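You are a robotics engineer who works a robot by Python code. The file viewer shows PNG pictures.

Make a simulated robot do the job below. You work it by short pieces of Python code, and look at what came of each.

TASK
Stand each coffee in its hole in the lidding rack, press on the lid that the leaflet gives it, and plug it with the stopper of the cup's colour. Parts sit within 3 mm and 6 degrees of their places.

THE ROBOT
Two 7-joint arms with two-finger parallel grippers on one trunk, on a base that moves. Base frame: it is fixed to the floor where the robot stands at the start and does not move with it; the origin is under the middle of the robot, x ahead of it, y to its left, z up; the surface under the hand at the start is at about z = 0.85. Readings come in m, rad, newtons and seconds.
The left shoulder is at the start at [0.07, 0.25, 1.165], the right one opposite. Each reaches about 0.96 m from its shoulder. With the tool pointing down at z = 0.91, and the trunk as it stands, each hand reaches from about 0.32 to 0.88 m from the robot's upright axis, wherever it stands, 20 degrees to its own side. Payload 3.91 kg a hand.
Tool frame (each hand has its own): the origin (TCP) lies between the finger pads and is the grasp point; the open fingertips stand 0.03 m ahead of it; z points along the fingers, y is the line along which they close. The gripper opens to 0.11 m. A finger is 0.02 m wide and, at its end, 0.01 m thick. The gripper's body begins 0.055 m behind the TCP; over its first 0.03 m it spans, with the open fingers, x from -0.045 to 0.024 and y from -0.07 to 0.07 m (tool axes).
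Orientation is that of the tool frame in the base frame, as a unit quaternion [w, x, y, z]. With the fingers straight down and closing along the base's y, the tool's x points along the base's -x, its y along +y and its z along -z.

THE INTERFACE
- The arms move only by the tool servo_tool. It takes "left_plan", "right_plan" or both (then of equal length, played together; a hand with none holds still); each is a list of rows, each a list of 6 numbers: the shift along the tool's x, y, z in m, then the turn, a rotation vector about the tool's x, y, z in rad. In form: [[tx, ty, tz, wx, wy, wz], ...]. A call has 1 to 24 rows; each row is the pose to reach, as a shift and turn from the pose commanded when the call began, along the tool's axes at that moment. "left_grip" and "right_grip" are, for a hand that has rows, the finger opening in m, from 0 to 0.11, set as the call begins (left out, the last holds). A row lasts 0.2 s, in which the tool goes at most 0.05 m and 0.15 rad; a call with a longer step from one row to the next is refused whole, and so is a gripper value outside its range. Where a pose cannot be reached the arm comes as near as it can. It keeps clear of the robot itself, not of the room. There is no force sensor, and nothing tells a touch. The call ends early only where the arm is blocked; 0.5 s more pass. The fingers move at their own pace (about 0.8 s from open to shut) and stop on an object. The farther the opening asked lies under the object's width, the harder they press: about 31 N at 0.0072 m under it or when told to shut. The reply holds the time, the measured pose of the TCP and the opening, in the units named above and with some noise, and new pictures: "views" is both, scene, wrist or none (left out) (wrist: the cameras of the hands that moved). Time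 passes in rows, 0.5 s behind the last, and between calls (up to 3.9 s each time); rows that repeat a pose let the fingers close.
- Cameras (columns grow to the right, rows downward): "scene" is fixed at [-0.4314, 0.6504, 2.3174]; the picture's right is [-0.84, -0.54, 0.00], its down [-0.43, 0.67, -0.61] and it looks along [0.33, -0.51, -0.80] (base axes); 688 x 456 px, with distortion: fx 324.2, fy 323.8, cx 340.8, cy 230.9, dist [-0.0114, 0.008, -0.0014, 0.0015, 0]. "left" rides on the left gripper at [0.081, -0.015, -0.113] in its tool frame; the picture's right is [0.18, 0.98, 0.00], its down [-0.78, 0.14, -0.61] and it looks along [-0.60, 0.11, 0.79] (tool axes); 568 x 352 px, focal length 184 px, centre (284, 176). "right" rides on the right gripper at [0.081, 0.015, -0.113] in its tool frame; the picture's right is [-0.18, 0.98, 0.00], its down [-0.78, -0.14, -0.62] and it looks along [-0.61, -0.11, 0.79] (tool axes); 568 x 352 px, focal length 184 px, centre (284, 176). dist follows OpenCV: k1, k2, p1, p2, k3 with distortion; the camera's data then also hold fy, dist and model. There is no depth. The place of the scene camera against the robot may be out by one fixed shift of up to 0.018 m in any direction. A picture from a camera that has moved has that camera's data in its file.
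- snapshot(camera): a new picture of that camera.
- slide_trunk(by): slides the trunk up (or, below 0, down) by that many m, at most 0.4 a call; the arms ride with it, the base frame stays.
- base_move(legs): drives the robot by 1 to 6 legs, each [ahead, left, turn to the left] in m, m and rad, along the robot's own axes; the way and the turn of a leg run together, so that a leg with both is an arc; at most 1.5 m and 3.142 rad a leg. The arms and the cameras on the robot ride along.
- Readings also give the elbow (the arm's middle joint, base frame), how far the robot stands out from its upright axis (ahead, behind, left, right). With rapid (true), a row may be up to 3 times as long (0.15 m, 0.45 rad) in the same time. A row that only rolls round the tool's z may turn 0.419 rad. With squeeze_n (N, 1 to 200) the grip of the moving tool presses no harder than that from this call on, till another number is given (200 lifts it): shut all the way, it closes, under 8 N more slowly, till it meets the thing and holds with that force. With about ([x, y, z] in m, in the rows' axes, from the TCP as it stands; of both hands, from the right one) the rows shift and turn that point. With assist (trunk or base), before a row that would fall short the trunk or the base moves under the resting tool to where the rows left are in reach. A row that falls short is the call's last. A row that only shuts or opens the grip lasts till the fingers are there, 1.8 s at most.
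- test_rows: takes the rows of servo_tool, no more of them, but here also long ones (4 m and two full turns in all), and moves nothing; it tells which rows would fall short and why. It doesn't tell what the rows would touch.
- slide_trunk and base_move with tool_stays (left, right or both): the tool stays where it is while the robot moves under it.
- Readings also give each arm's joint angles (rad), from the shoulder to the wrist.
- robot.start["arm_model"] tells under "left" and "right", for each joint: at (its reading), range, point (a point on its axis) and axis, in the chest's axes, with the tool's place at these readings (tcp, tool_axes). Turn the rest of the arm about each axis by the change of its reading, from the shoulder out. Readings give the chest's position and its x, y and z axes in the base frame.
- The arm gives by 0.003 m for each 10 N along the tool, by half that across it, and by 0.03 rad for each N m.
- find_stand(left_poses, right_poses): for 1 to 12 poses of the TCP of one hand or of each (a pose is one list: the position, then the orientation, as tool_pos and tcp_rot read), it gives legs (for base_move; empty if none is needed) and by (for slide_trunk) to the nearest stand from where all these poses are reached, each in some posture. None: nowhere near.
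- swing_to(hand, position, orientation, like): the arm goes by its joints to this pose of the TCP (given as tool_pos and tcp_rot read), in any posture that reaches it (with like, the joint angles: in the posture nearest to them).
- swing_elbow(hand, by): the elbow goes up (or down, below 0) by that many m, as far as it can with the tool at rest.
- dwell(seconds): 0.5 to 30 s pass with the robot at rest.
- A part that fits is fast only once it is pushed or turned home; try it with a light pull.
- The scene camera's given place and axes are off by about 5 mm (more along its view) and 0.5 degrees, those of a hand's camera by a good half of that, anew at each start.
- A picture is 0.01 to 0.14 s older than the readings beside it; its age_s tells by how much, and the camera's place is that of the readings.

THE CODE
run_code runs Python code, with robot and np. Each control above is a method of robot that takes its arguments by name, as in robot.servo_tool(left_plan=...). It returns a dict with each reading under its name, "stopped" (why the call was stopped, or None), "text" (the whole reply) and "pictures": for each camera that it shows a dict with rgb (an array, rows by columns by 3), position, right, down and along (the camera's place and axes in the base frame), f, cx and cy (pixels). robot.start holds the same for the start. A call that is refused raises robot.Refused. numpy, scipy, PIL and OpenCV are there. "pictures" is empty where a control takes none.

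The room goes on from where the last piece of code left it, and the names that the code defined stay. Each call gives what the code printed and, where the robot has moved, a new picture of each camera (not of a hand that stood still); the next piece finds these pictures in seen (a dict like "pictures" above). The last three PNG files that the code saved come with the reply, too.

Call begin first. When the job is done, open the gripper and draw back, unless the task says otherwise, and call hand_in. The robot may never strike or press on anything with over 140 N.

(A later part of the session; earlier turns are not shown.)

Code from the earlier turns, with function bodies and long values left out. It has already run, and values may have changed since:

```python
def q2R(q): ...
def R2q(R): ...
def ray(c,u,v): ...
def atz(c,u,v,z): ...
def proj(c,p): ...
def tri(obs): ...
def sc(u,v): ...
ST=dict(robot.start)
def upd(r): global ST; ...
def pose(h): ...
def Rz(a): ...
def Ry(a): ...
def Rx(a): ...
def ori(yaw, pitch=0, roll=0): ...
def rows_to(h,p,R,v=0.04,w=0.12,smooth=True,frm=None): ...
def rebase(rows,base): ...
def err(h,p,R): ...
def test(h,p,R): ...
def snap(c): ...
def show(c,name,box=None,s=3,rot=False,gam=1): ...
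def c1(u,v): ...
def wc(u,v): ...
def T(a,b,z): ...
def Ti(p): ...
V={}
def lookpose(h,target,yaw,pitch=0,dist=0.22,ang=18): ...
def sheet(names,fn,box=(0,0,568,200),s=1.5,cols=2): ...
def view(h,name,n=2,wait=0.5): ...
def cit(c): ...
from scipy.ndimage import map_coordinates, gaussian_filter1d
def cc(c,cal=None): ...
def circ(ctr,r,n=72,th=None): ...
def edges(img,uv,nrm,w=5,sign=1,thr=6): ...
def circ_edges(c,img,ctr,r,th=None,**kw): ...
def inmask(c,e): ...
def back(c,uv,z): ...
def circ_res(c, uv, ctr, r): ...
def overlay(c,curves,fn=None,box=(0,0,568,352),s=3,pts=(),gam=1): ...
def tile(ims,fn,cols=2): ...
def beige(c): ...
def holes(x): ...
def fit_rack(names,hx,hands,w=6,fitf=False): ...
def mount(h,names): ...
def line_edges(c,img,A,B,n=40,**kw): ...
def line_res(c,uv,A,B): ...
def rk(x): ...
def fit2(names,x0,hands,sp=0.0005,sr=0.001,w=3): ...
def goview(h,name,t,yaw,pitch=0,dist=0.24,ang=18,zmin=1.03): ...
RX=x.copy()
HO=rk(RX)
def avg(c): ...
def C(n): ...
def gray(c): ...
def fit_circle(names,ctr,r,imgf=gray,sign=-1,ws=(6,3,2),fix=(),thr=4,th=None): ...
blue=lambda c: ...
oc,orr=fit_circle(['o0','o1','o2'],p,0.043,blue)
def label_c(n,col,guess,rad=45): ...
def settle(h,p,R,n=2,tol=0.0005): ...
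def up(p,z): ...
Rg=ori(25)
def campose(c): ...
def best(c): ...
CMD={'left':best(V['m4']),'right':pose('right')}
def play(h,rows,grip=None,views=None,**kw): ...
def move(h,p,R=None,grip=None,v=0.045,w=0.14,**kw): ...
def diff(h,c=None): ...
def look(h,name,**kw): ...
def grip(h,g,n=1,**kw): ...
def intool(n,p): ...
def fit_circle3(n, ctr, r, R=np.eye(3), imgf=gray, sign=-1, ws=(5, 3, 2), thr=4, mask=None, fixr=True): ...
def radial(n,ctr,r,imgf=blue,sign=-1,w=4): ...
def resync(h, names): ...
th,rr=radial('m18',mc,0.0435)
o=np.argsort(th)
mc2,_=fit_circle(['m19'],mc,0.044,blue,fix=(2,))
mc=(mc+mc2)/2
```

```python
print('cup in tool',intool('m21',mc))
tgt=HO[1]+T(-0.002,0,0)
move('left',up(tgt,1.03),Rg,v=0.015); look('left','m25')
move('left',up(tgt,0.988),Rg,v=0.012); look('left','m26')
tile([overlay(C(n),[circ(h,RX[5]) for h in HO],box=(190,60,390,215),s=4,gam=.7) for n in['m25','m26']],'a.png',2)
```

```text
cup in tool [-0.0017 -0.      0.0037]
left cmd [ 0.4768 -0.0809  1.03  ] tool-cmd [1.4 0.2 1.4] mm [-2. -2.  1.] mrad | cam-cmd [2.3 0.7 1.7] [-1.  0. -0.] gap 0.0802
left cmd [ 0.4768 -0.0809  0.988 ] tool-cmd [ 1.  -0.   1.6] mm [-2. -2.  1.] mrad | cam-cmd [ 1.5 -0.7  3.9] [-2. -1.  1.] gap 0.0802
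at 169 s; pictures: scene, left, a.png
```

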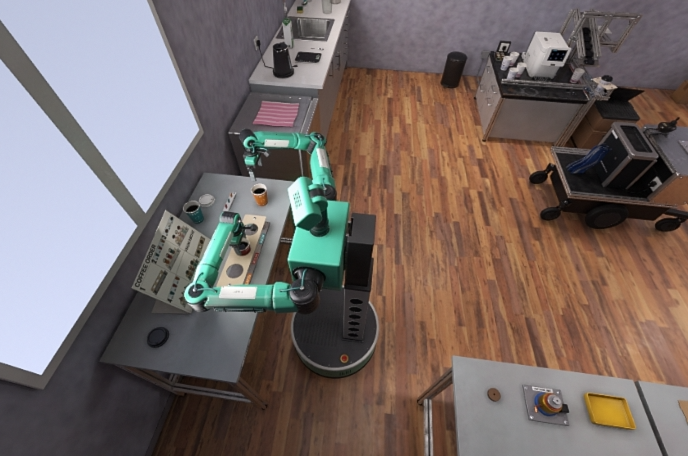

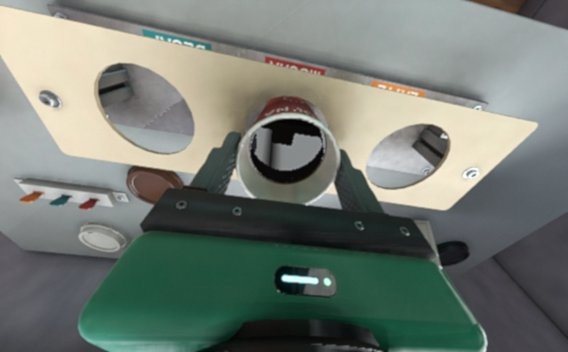

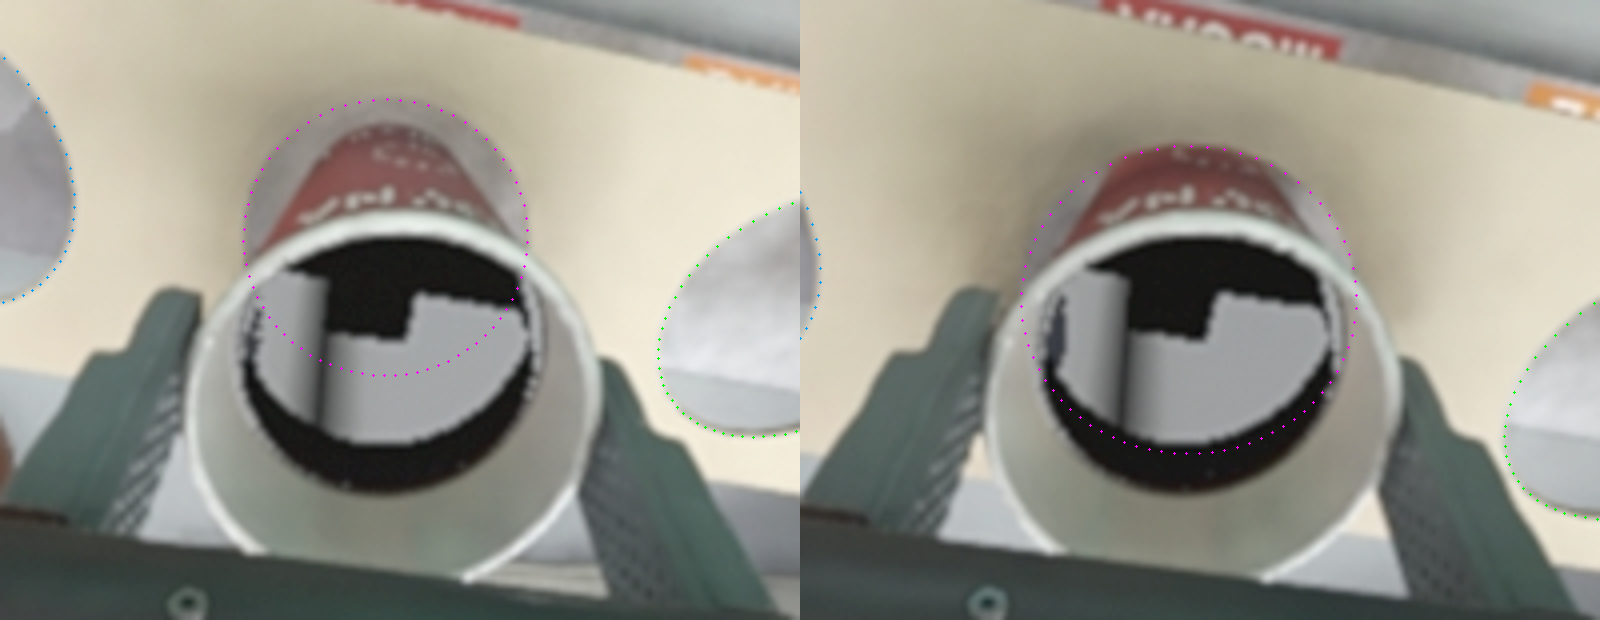

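```python
def rimrow(n,cols=(280,296),rows=(106,130)):
    im=V[n]['rgb'][rows[0]:rows[1],cols[0]:cols[1]].astype(float).mean((1,2))
    g=-gaussian_filter1d(im,0.8,order=1); i=int(np.argmax(g[1:-1]))+1
    return rows[0]+i+0.5*(g[i-1]-g[i+1])/(g[i-1]-2*g[i]+g[i+1])
tgt=HO[1]+T(-0.003,0,0)
r0=rimrow('m26'); print(r0)
for z in(0.980,0.977,0.975,0.973,0.971,0.969):
    move('left',up(tgt,z),Rg,v=0.004); look('left','t'); d=rimrow('t')-r0; print(z,round(d,2))
    if d>0.5: break
show(V['t'],'a.png',(190,60,390,215),4)
```

```text
118.27997982203402
left cmd [ 0.4758 -0.0809  0.98  ] tool-cmd [0.6 0.7 0.8] mm [-2. -2.  1.] mrad | cam-cmd [ 0.7 -0.6  1.9] [-3.  1.  0.] gap 0.0802
0.98 -0.02
left cmd [ 0.4758 -0.0809  0.977 ] tool-cmd [ 2.5 -0.6  1.6] mm [0. 0. 1.] mrad | cam-cmd [ 1.  -0.4  1.9] [-1. -1.  3.] gap 0.0802
0.977 -0.1
left cmd [ 0.4758 -0.0809  0.975 ] tool-cmd [ 2.5 -1.   3.3] mm [-1. -4.  1.] mrad | cam-cmd [ 1.2 -0.8  3.6] [-2. -2.  3.] gap 0.0802
0.975 0.03
left cmd [ 0.4758 -0.0809  0.973 ] tool-cmd [ 1.7 -0.7  3.6] mm [-4. -1.  3.] mrad | cam-cmd [ 1.6 -0.4  3.7] [-2. -3.  1.] gap 0.0802
0.973 0.67
at 173 s; pictures: scene, left, a.png
```

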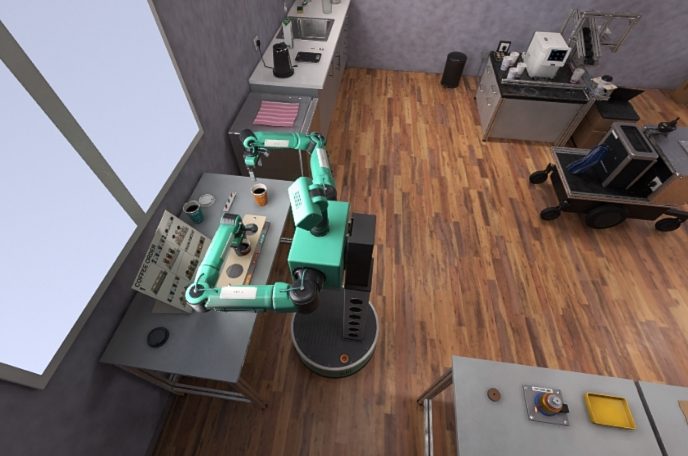

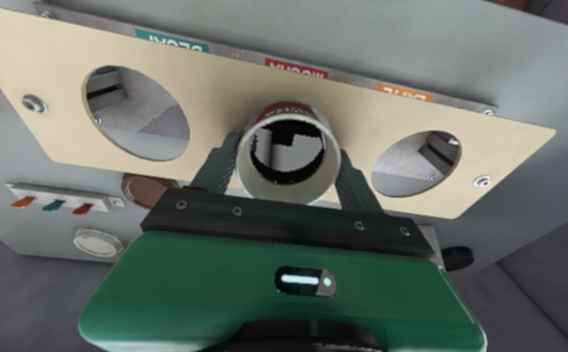

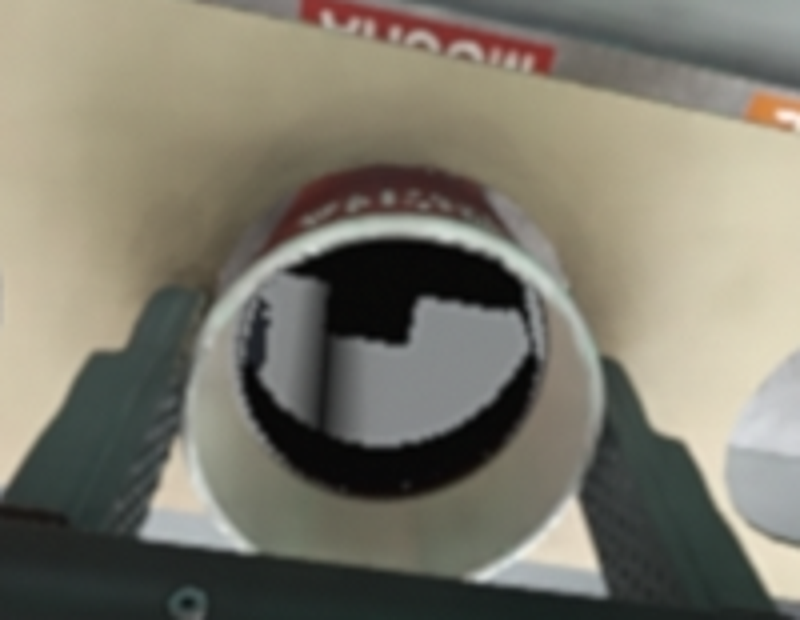

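```python
grip('left',0.106,4); diff('left')
move('left',up(tgt,1.04),Rg,v=0.02); look('left','mr0')
move('left',up(tgt,1.06)+T(-0.06,0,0),ori(25,20)); look('left','mr1')
mrim,_=fit_circle(['mr0','mr1'],up(HO[1],0.974),0.044,blue); print(Ti(mrim-HO[1])); radial('mr0',mrim,0.044)
tile([overlay(C(n),[circ(mrim,0.044)],box=(190,40,390,195),s=4) for n in['mr0','mr1']],'a.png',2)
move('left',T(0.48,0.3,1.15),Rg);
```

```text
left cmd [ 0.4758 -0.0809  0.973 ] tool-cmd [ 3.2 -1.   1.4] mm [-4.  1.  3.] mrad gap 0.106
left cmd [ 0.4758 -0.0809  1.04  ] tool-cmd [0.3 0.1 1.2] mm [-4.  1.  3.] mrad | cam-cmd [-0.7 -0.7  1.2] [-1. -1.  3.] gap 0.106
left cmd [ 0.4158 -0.0809  1.06  ] tool-cmd [ 1.8 -0.   0.5] mm [-3.  2. -1.] mrad | cam-cmd [ 1.4  0.6 -0.4] [-1.  0.  2.] gap 0.106
fit [ 0.4782 -0.0821  0.9758] 0.0432 [(72, 0.69), (72, 0.56)]
[-0.0006 -0.0012  0.0377]
mr0 r,da,db,c2,s2 mm [42.96  0.11  0.2   1.28  0.22] 72
at 182 s; pictures: scene, left, a.png
```

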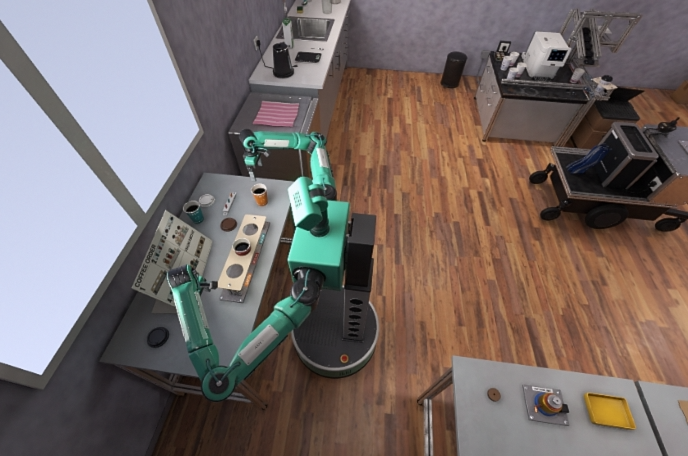

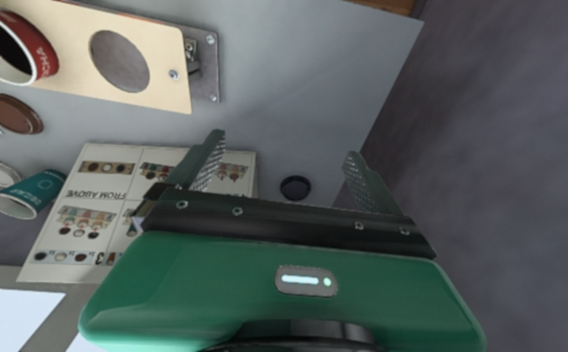

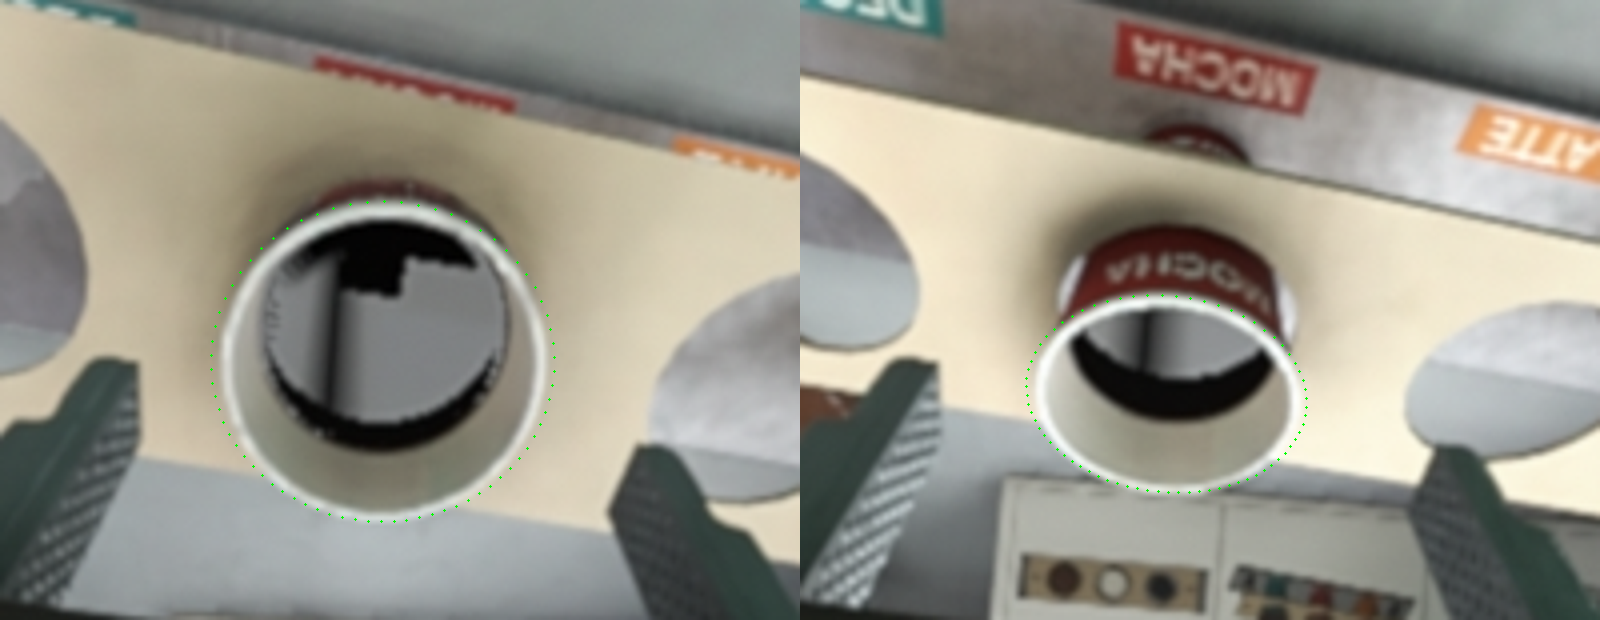

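```python
move('left',T(0.46,0.38,1.15),Rg)
c=view('right','t'); CMD['right']=best(c)
move('right',up(oc,1.04),Rg); look('right','o3')
move('right',up(oc,1.005),Rg,v=0.02); look('right','o4')
oc,_=fit_circle(['o3','o4'],oc,0.044,blue,fix=(2,))
resync('right',['o3','o4'])
move('right',up(oc,0.967),Rg,v=0.02,grip=0.105); c=look('right','o5'); print(intool('o5',oc))
tips=[best(c)[0]+best(c)[1]@np.array([x,y*(c['gap']/2+k),0.03]) for x in(-.01,.01) for y in(-1,1) for k in (0,0.01)]
overlay(C('o5'),[circ(oc,0.044),np.array(tips)],'a.png',box=(170,60,400,220),s=5);
```

```text
right cmd [ 0.5019 -0.4785  1.04  ] tool-cmd [1.8 0.9 1.8] mm [ 2. -2.  1.] mrad | cam-cmd [3.4 0.3 0.6] [ 3. -3.  1.] gap 0.11
right cmd [ 0.5019 -0.4785  1.005 ] tool-cmd [1.6 2.1 2.4] mm [ 2. -2.  1.] mrad | cam-cmd [1.7 2.1 1.2] [ 2. -2. -0.] gap 0.11
fit [ 0.5025 -0.4778  0.9633] 0.0442 [(72, 0.21), (72, 0.28)]
resync [2.1354 1.3335 1.507 ]
right cmd [ 0.5025 -0.4778  0.967 ] tool-cmd [-1.2  0.5 -1.5] mm [ 2. -0.  1.] mrad | cam-cmd [-1.1  0.1 -1.4] [ 3. -2.  1.] gap 0.105
[-0.0011 -0.0003  0.0022]
at 189 s; pictures: scene, right, left, a.png
```

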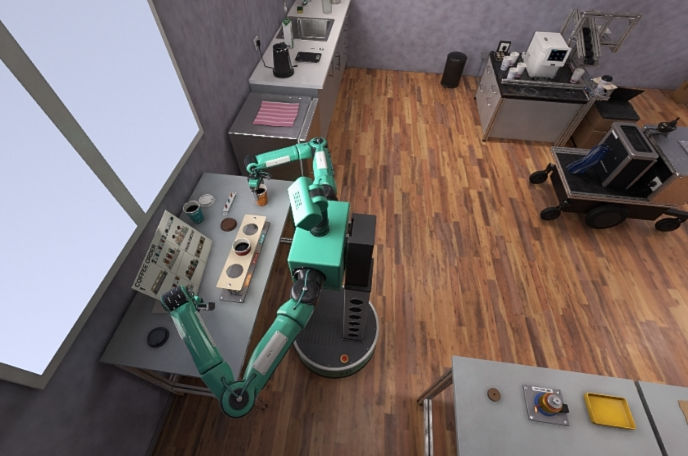

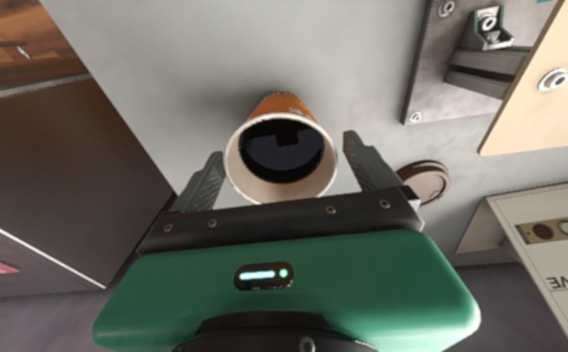

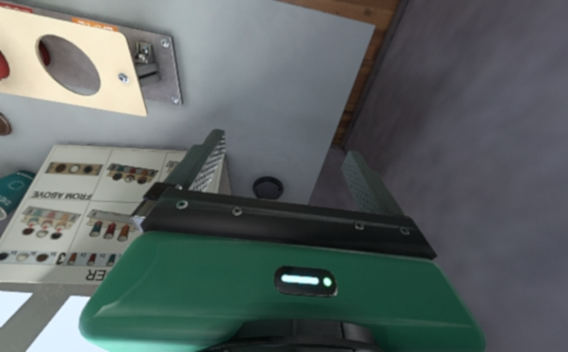

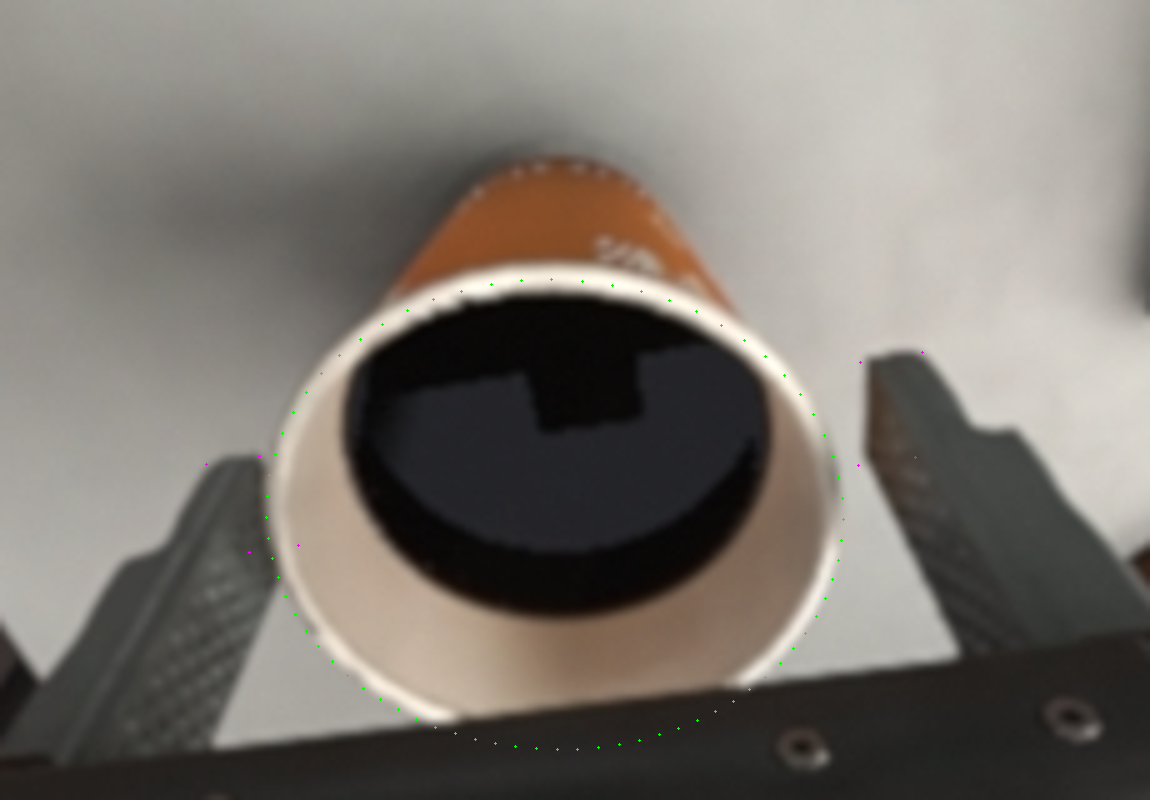

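```python
grip('right',0.092,2,squeeze_n=12)
grip('right',0.07,4,squeeze_n=12); look('right','o6',wait=0.5)
move('right',up(oc,0.98),Rg,v=0.005); look('right','o7',wait=1.0)
print([rimrow(n,(272,288)) for n in('o5','o6','o7')])
tile([overlay(C(n),[],box=(200,80,360,215),s=4) for n in['o5','o6','o7']],'a.png',3)
print(test('right',up(HO[0],1.125),Rg))
```

```text
right cmd [ 0.5025 -0.4778  0.967 ] tool-cmd [-3.   0.5  0.3] mm [ 7.  5. -1.] mrad | cam-cmd [-0.3 -0.6 -0.3] [ 4.  5. -1.] gap 0.0805
right cmd [ 0.5025 -0.4778  0.98  ] tool-cmd [-1.8 -1.2 -1.7] mm [ 2.  2. -1.] mrad | cam-cmd [-1.3 -0.6 -0. ] [5. 1. 2.] gap 0.0799
[np.float64(117.86227901617269), np.float64(117.3757759543352), np.float64(117.50951191027758)]
every row is in reach
at 194 s; pictures: scene, right, a.png
```

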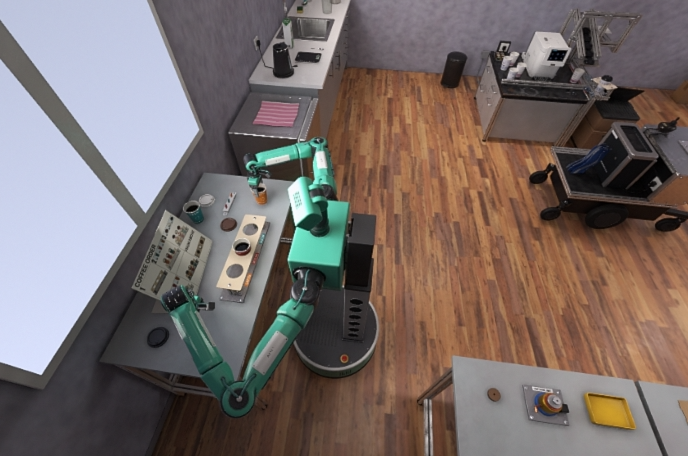

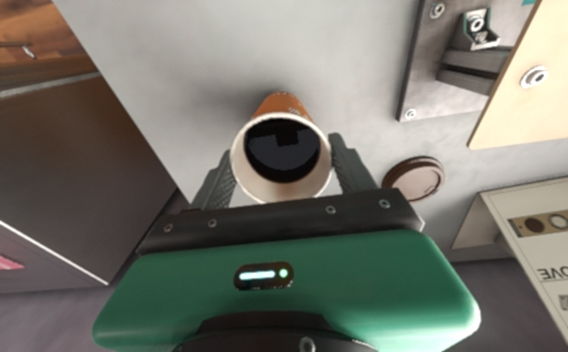

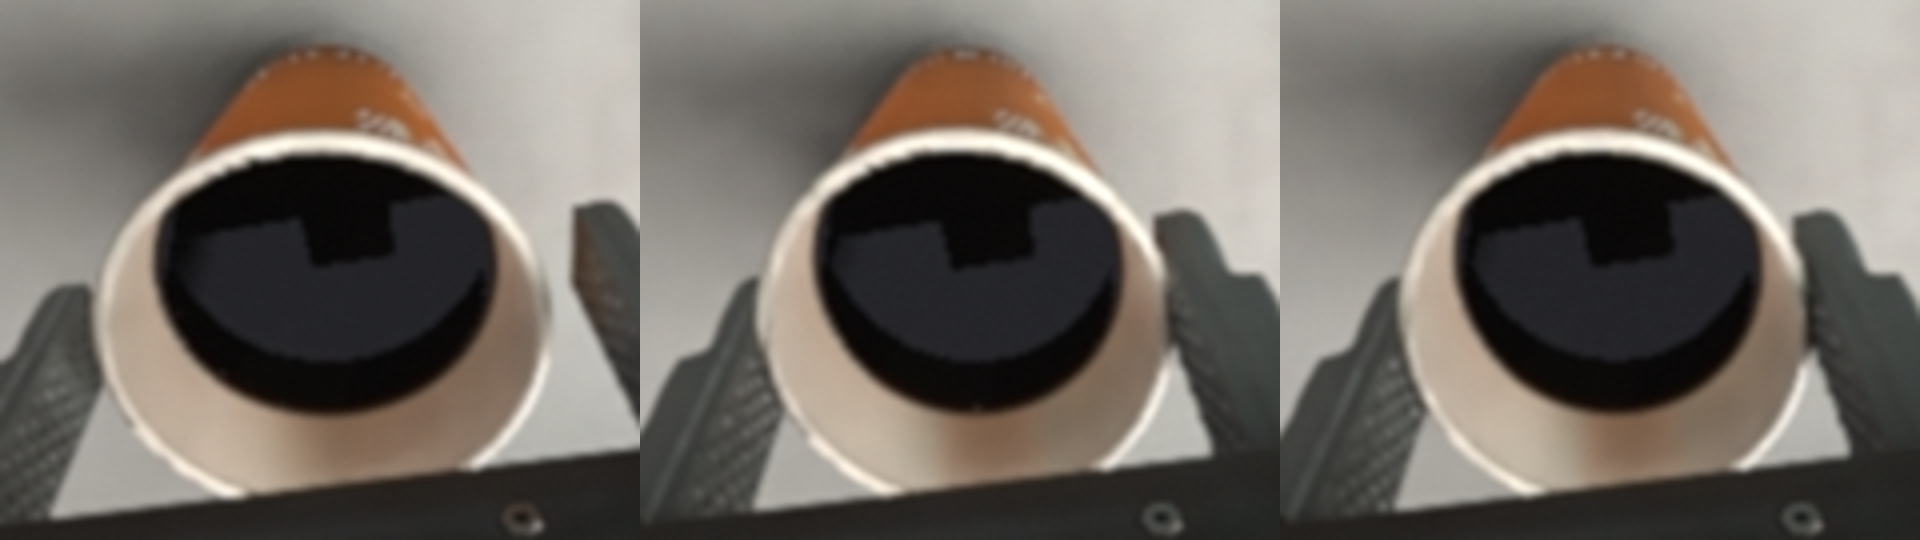

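```python
move('right',up(oc,1.125),Rg,v=0.022); look('right','o8'); print(rimrow('o8',(272,288)))
assert abs(rimrow('o8',(272,288))-117.5)<0.7
move('right',up(HO[0],1.125),Rg,v=0.028); look('right','o9',wait=1.0); print(rimrow('o9',(272,288)))
move('right',up(HO[0],1.07),Rg,v=0.02); look('right','o10')
radial('o9',mrim,0.044)
tile([overlay(C(n),[circ(h,RX[5]) for h in HO]+[circ(mrim,0.044)],box=(100,30,420,215),s=3) for n in['o9','o10']],'a.png',2)
```

```text
right cmd [ 0.5025 -0.4778  1.125 ] tool-cmd [-1.  -1.1 -1. ] mm [ 2.  2. -1.] mrad | cam-cmd [-0.4 -1.9 -1.7] [ 3. -1.  0.] gap 0.0799
117.32042142767862
right cmd [0.4801 0.0467 1.125 ] tool-cmd [-1.2 -0.1 -1.8] mm [ 0.  0. -1.] mrad | cam-cmd [-0.  -0.5 -1.3] [3. 1. 0.] gap 0.0799
117.36839471619798
right cmd [0.4801 0.0467 1.07  ] tool-cmd [ 1.1 -0.3 -1.1] mm [ 0.  0. -1.] mrad | cam-cmd [-0.5  0.1  0.7] [3. 3. 1.] gap 0.0798
o9 r,da,db,c2,s2 mm [43.91  2.44  1.27  0.94 -0.63] 67
at 207 s; pictures: scene, right, a.png
```

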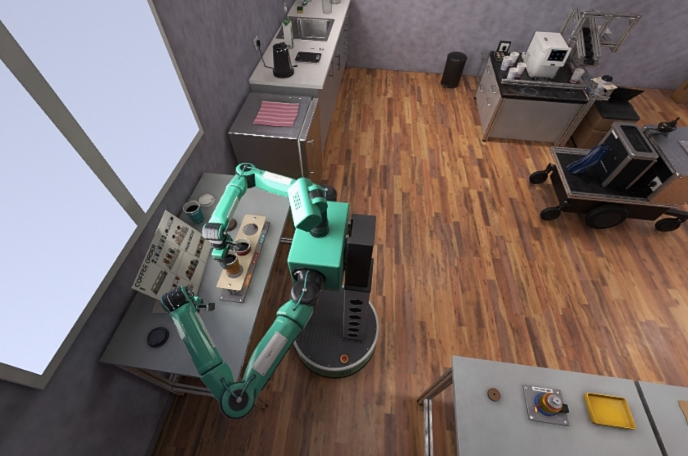

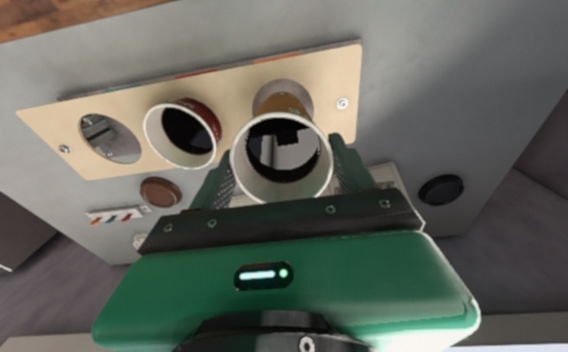

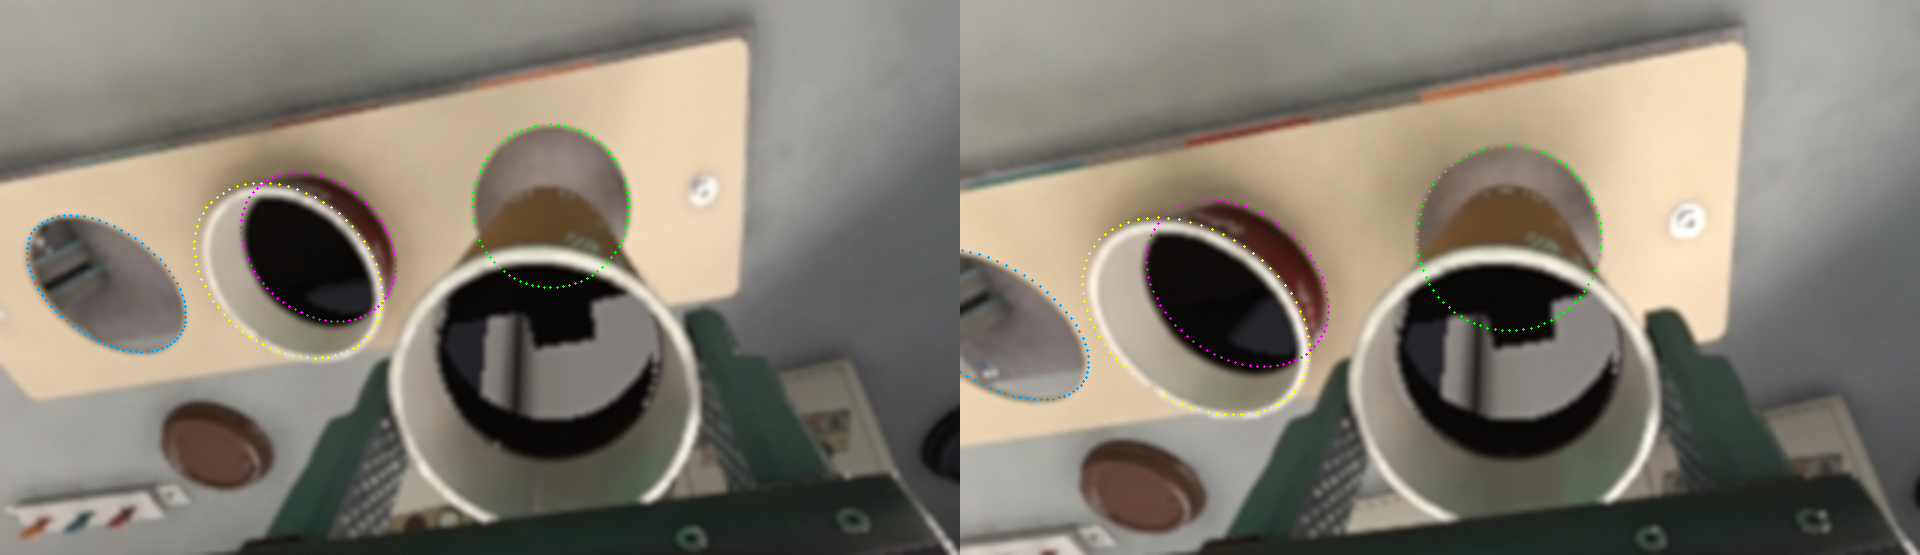

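```python
def lower_cup(h,tgt,cols,zs=(0.981,0.978,0.9765,0.975,0.9735,0.972,0.970)):
    move(h,up(tgt,0.99),Rg,v=0.014); look(h,'t'); r0=rimrow('t',cols)
    for z in zs:
        move(h,up(tgt,z),Rg,v=0.004); look(h,'t'); d=rimrow('t',cols)-r0; print(z,round(d,2))
        if d>0.4: return True
    return False
tgt=HO[0]+T(-0.0005,0,0)
ok=lower_cup('right',tgt,(272,288)); print(ok)
show(V['t'],'a.png',(180,60,380,215),4)
if ok:
    grip('right',0.07,3,squeeze_n=3); look('right','o11',wait=1.5)
    grip('right',0.092,4,squeeze_n=3); look('right','o12',wait=1.5)
    grip('right',0.104,2,squeeze_n=12); diff('right')
    move('right',up(tgt,1.04),Rg,v=0.02); look('right','or0')
    orim,_=fit_circle(['or0'],up(HO[0],0.975),0.044,blue,fix=(2,)); print(Ti(orim-HO[0])); radial('or0',orim,0.044)
    overlay(C('or0'),[circ(orim,0.044)],'b.png',box=(180,40,380,195),s=4)
```

```text
right cmd [0.4796 0.0467 0.99  ] tool-cmd [-2.2 -1.1 -1.3] mm [ 0.  0. -1.] mrad | cam-cmd [-1.8 -0.3 -1.1] [3. 1. 2.] gap 0.0798
right cmd [0.4796 0.0467 0.981 ] tool-cmd [ 0.5  0.1 -1.3] mm [ 0.  0. -1.] mrad | cam-cmd [ 0.1  0.  -2.7] [3. 0. 1.] gap 0.0798
0.981 -0.01
right cmd [0.4796 0.0467 0.978 ] tool-cmd [-0.6  0.9  0.1] mm [ 2.  2. -1.] mrad | cam-cmd [ 0.4 -0.4  1.1] [-0. -2. -0.] gap 0.0796
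0.978 -0.01
right cmd [0.4796 0.0467 0.9765] tool-cmd [-0.1  0.8  1.2] mm [ 2.  2. -1.] mrad | cam-cmd [-0.3  0.3  4.2] [1. 0. 3.] gap 0.0796
0.9765 0.26
right cmd [0.4796 0.0467 0.975 ] tool-cmd [-0.4  0.5  2.3] mm [ 3.  3. -1.] mrad | cam-cmd [ 0.4 -0.5  2. ] [ 1.  1. -1.] gap 0.08
0.975 1.0
True
right cmd [0.4796 0.0467 0.975 ] tool-cmd [-0.8  1.3  0.1] mm [ 0.  2. -1.] mrad | cam-cmd [-0.9 -0.3  0.4] [-0.  1. -1.] gap 0.0841
right cmd [0.4796 0.0467 0.975 ] tool-cmd [-0.6  0.6 -0.9] mm [ 1.  4. -1.] mrad | cam-cmd [ 0.4  0.4 -0.8] [-1.  3.  0.] gap 0.0924
right cmd [0.4796 0.0467 0.975 ] tool-cmd [-0.6  2.6 -2. ] mm [-1.  4. -1.] mrad gap 0.1039
right cmd [0.4796 0.0467 1.04  ] tool-cmd [ 0.9  1.8 -4. ] mm [-1.  4. -1.] mrad | cam-cmd [ 0.6  1.  -1.3] [-0.  2.  1.] gap 0.1039
fit [0.4811 0.0482 0.975 ] 0.0442 [(72, 0.48)]
[0.001  0.0015 0.0369]
or0 r,da,db,c2,s2 mm [43.96  0.14  0.13  0.98 -0.07] 72
at 222 s; pictures: scene, right, a.png, b.png
```

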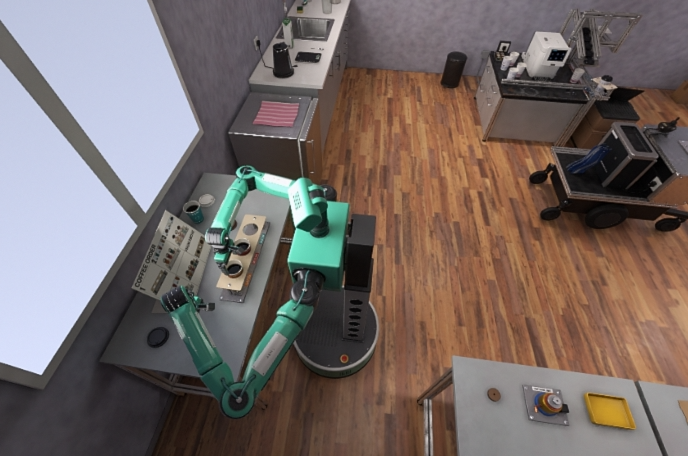

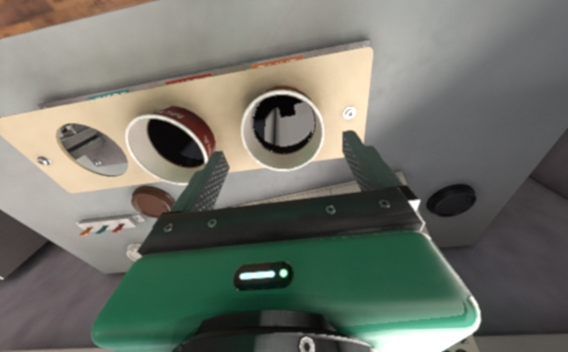

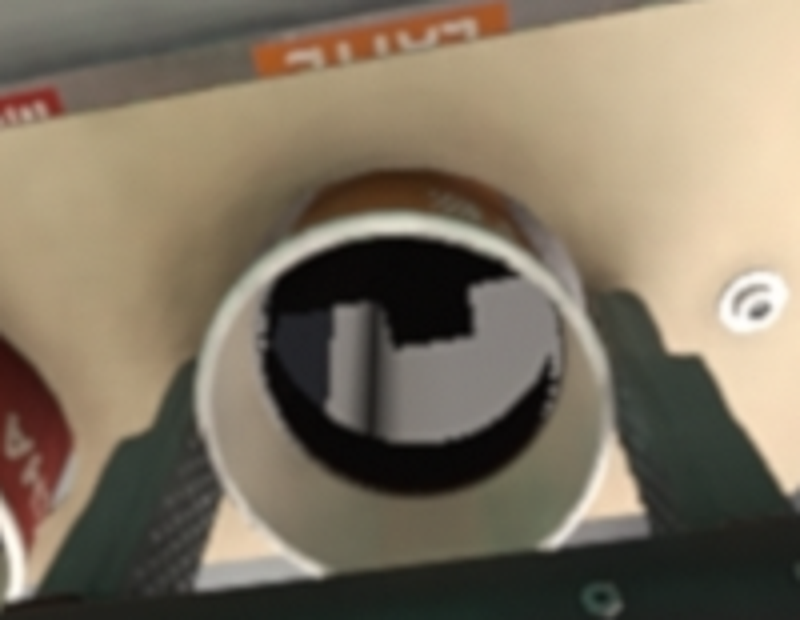

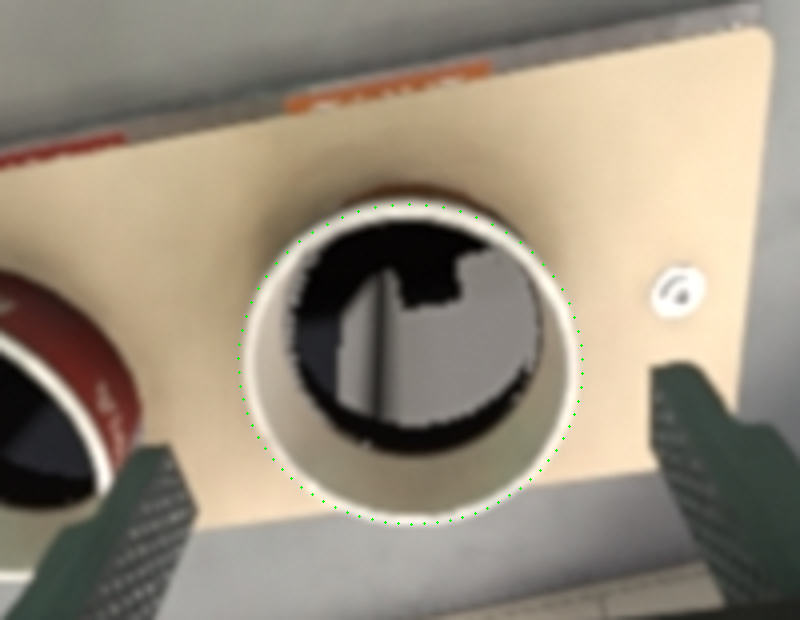

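```python
move('right',up(HO[1],1.04),Rg); look('right','mr2')
mrim,_=fit_circle(['mr2'],up(HO[1],0.975),0.044,blue,fix=(2,)); print(Ti(mrim-HO[1])); radial('mr2',mrim,0.044)
overlay(C('mr2'),[circ(mrim,0.044)],'b.png',box=(180,40,380,195),s=4)
move('right',T(0.55,-0.3,1.12),Rg); look('right','t0')
show(V['t0'],'a.png',(100,0,500,220),4)
for n,p in [('teal',T(0.84,-0.31,0.967)),('tealup',T(0.84,-0.31,1.1)),('white',T(0.85,-0.45,0.885))]: print(n,test('right',p,Rg))
print(robot.find_stand(right_poses=[list(map(float,np.r_[p,R2q(Rg)])) for p in (T(0.84,-0.31,0.967),T(0.84,-0.31,1.1),T(0.85,-0.45,0.885),up(HO[1],0.99))])['text'])
```

```text
right cmd [ 0.4788 -0.0809  1.04  ] tool-cmd [ 0.1 -0.2 -2.7] mm [-1.  4. -1.] mrad | cam-cmd [ 0.8  0.8 -3.3] [0. 4. 0.] gap 0.1039
fit [ 0.4791 -0.081   0.975 ] 0.0436 [(72, 0.77)]
[ 0.0003 -0.0001  0.0369]
mr2 r,da,db,c2,s2 mm [43.28  0.05  0.08  1.35 -0.08] 72
right cmd [ 0.55 -0.3   1.12] tool-cmd [ 0.4 -0.4 -2.8] mm [ 1.  4. -1.] mrad | cam-cmd [ 0.2 -0.1 -2.2] [-3.  3.  1.] gap 0.1039
teal right hand would fall short: row 4 (row 4: joint 7 at its end (1 is at the shoulder); short by 0.009 m and 0.0 rad; another posture of the arm reaches the last pose; with assist the robot looks for a place from which the rows are in reach)
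tealup right hand would fall short: row 3 (row 3: joint 7 at its end (1 is at the shoulder); short by 0.016 m and 0.0 rad; the last pose is in reach with the trunk moved by 0.05 m; with assist the robot looks for a place from which the rows are in reach)
white right hand would fall short: row 4, 5 (row 4: joint 7 at its end (1 is at the shoulder); short by 0.003 m and 0.0 rad; no clear posture reaches the last pose from here; it does with the base 0.1 m ahead and 0.0 to the left; with assist the robot looks for a place from which the rows are in reach)
legs: [[0.15, -0.075, 0.0], [0.0, 0.0, 0.262]]
by: 0.0
at 227 s; pictures: scene, right, b.png, a.png
```

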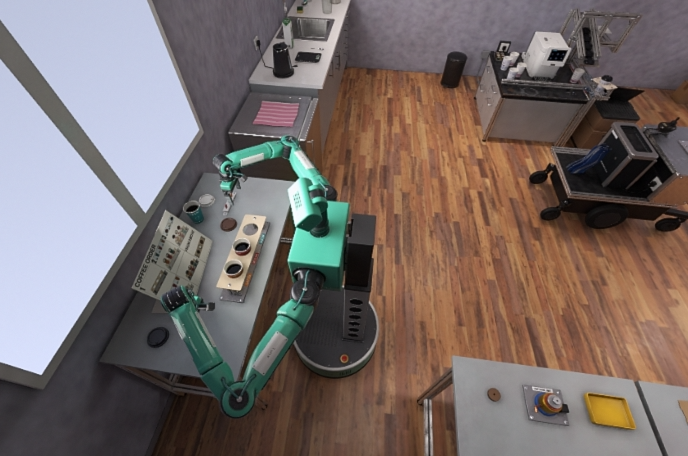

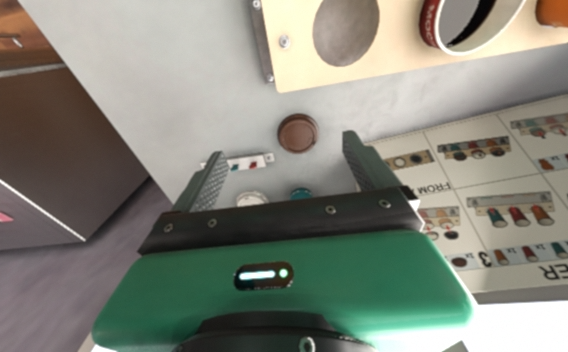

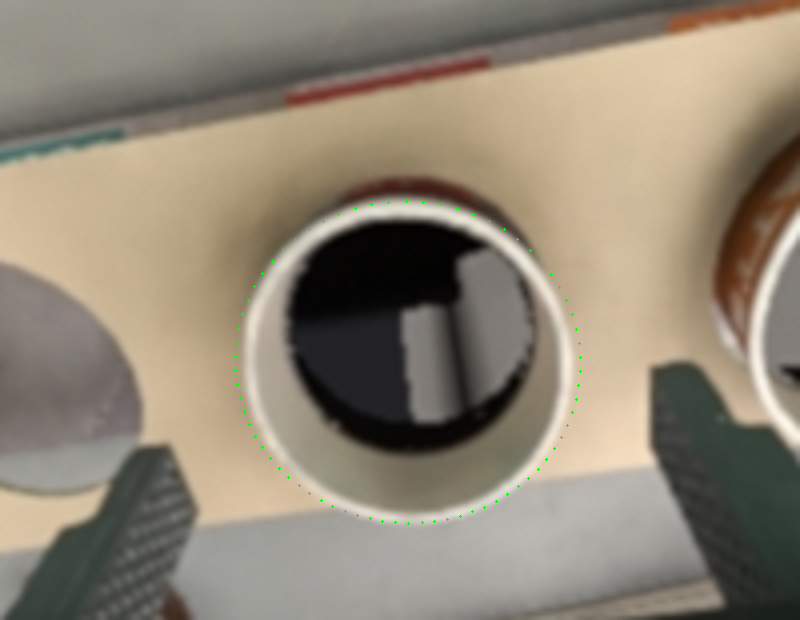

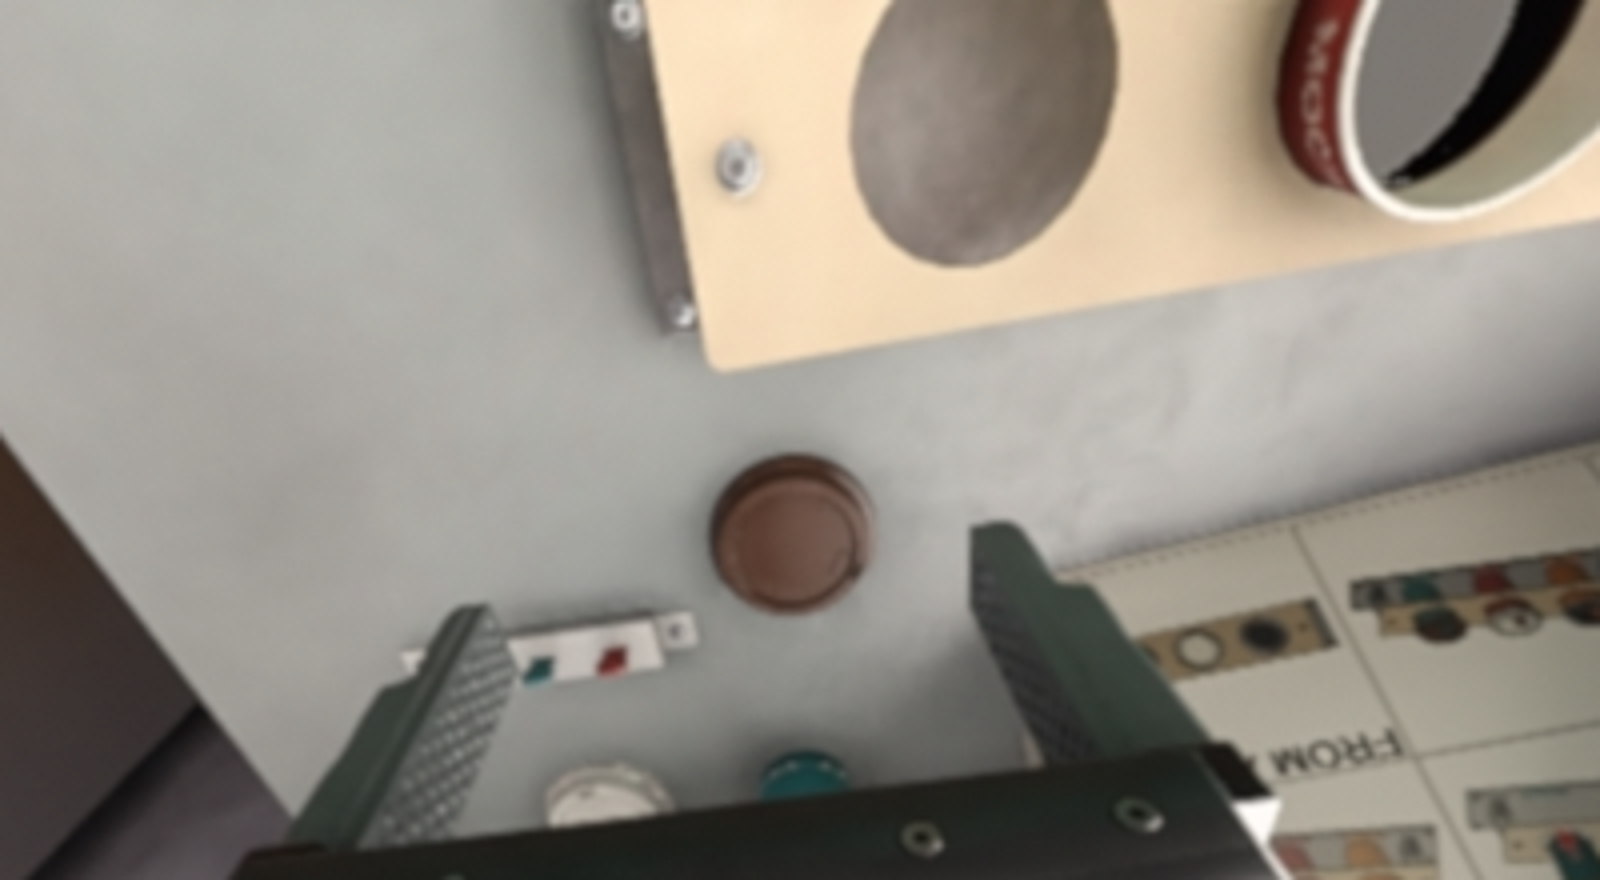

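```python
def base(legs):
    x0,y0,h0=ST['robot x, y, heading']
    r=upd(robot.base_move(legs=legs)); x1,y1,h1=ST['robot x, y, heading']
    Rr=Rz(np.degrees(h1-h0))
    for h in CMD:
        p,R=CMD[h]; CMD[h]=(Rr@(p-[x0,y0,0])+[x1,y1,0],Rr@R)
    print(ST['robot x, y, heading']); return r
base([[0.08,-0.08,0]]); look('left','tl'); look('right','t1')
TC=T(0.84,-0.31,0.963)
print(test('right',up(TC,1.1),Rg))
show(V['t1'],'a.png',(100,0,500,220),4)
```

```text
[0.1076, -0.0456, 0.43]
left cmd [0.5369 0.2913 1.15  ] tool-cmd [3.7 8.8 0.4] mm [ 3. -3. -4.] mrad | cam-cmd [3.4 6.6 0.2] [ 3. -5. -3.] gap 0.106
right cmd [ 0.6249 -0.389   1.12  ] tool-cmd [ 0.9  6.1 -1.9] mm [-1.  4. -0.] mrad | cam-cmd [ 1.6  4.9 -1.3] [-1.  4. -0.] gap 0.1039
every row is in reach
at 230 s; pictures: scene, right, left, a.png
```

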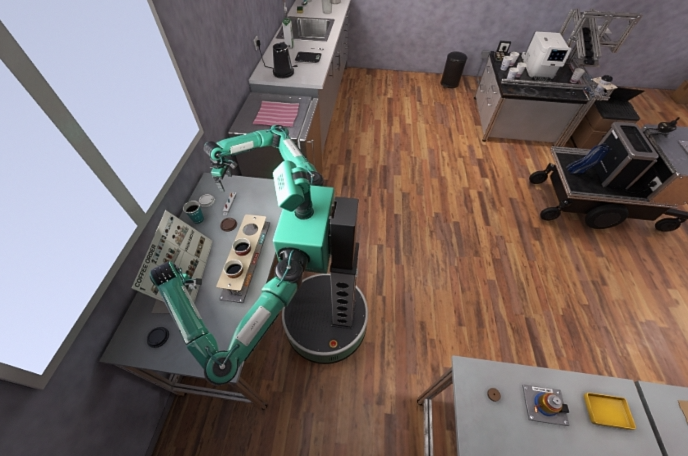

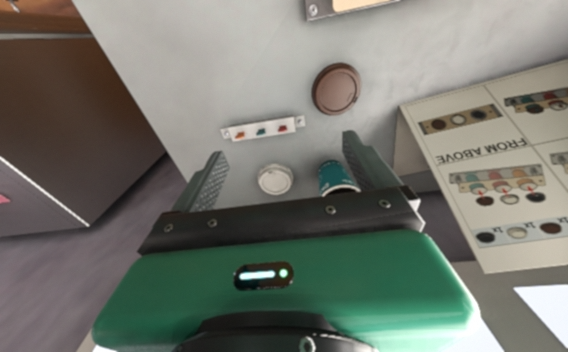

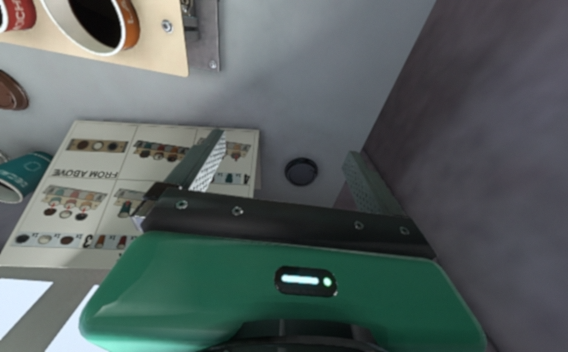

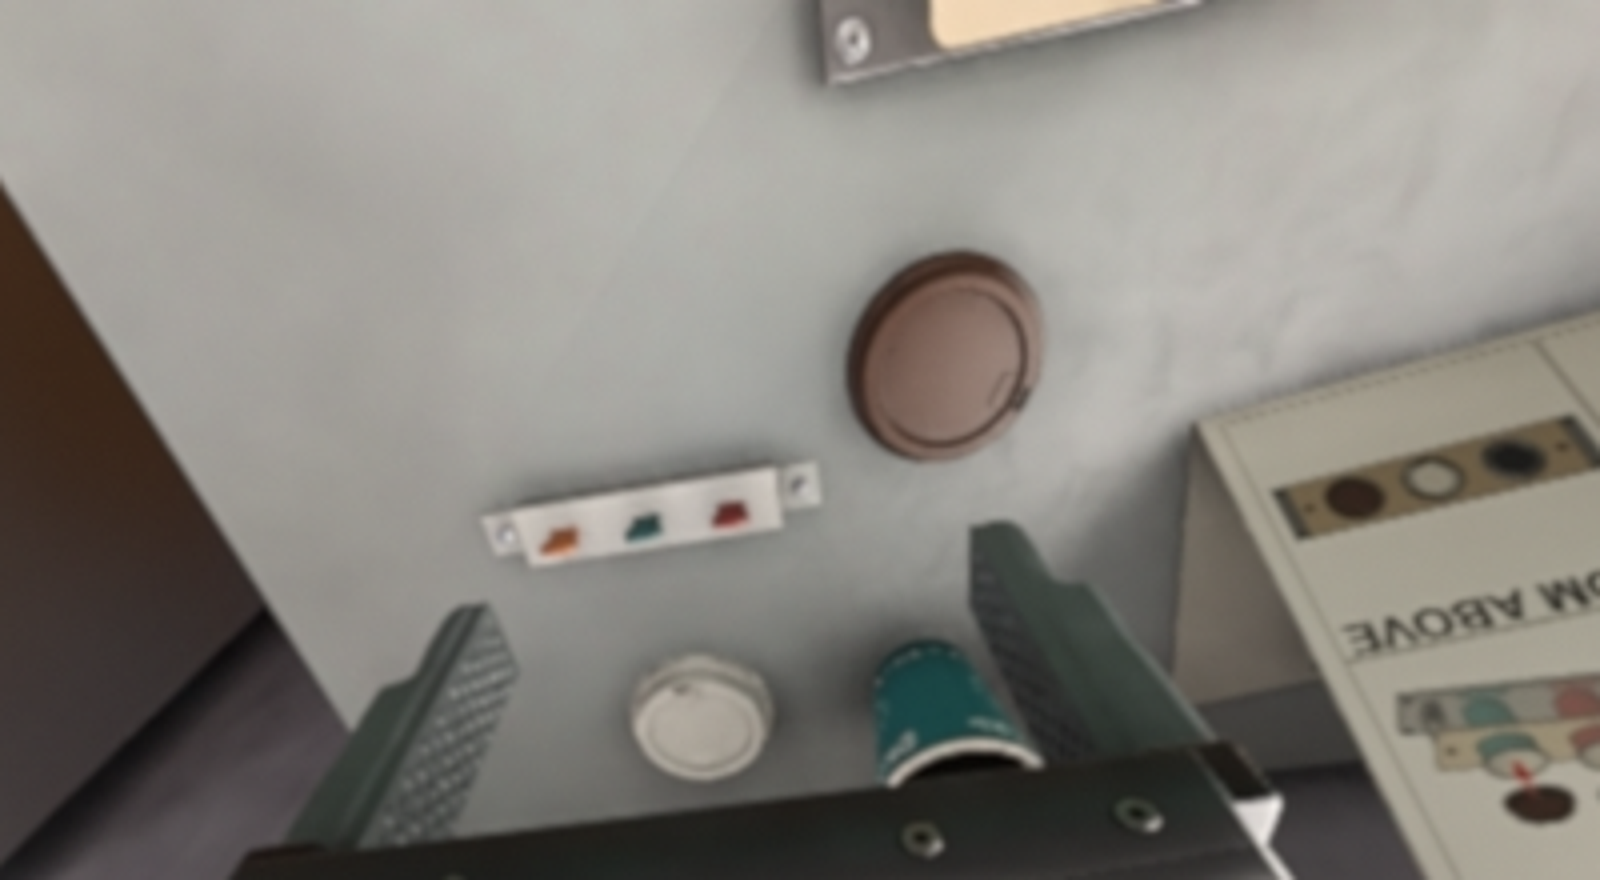

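```python
resync('left',['tl']); resync('right',['t1'])
move('right',up(TC,1.06),Rg,grip=0.11); look('right','t2')
show(V['t2'],'a.png',(180,40,380,195),4)
print(Ti(atz(C('t2'),280,118,0.963)))
```

```text
resync [3.5327 7.7366 0.313 ]
resync [ 1.2872  5.4863 -1.6006]
right cmd [ 0.84 -0.31  1.06] tool-cmd [-0.7 -3.2  0.2] mm [-0. -2. -3.] mrad | cam-cmd [ 0.7 -1.4  2.2] [ 2. -3. -4.] gap 0.11
[ 0.8351 -0.314   0.963 ]
at 233 s; pictures: scene, right, a.png
```

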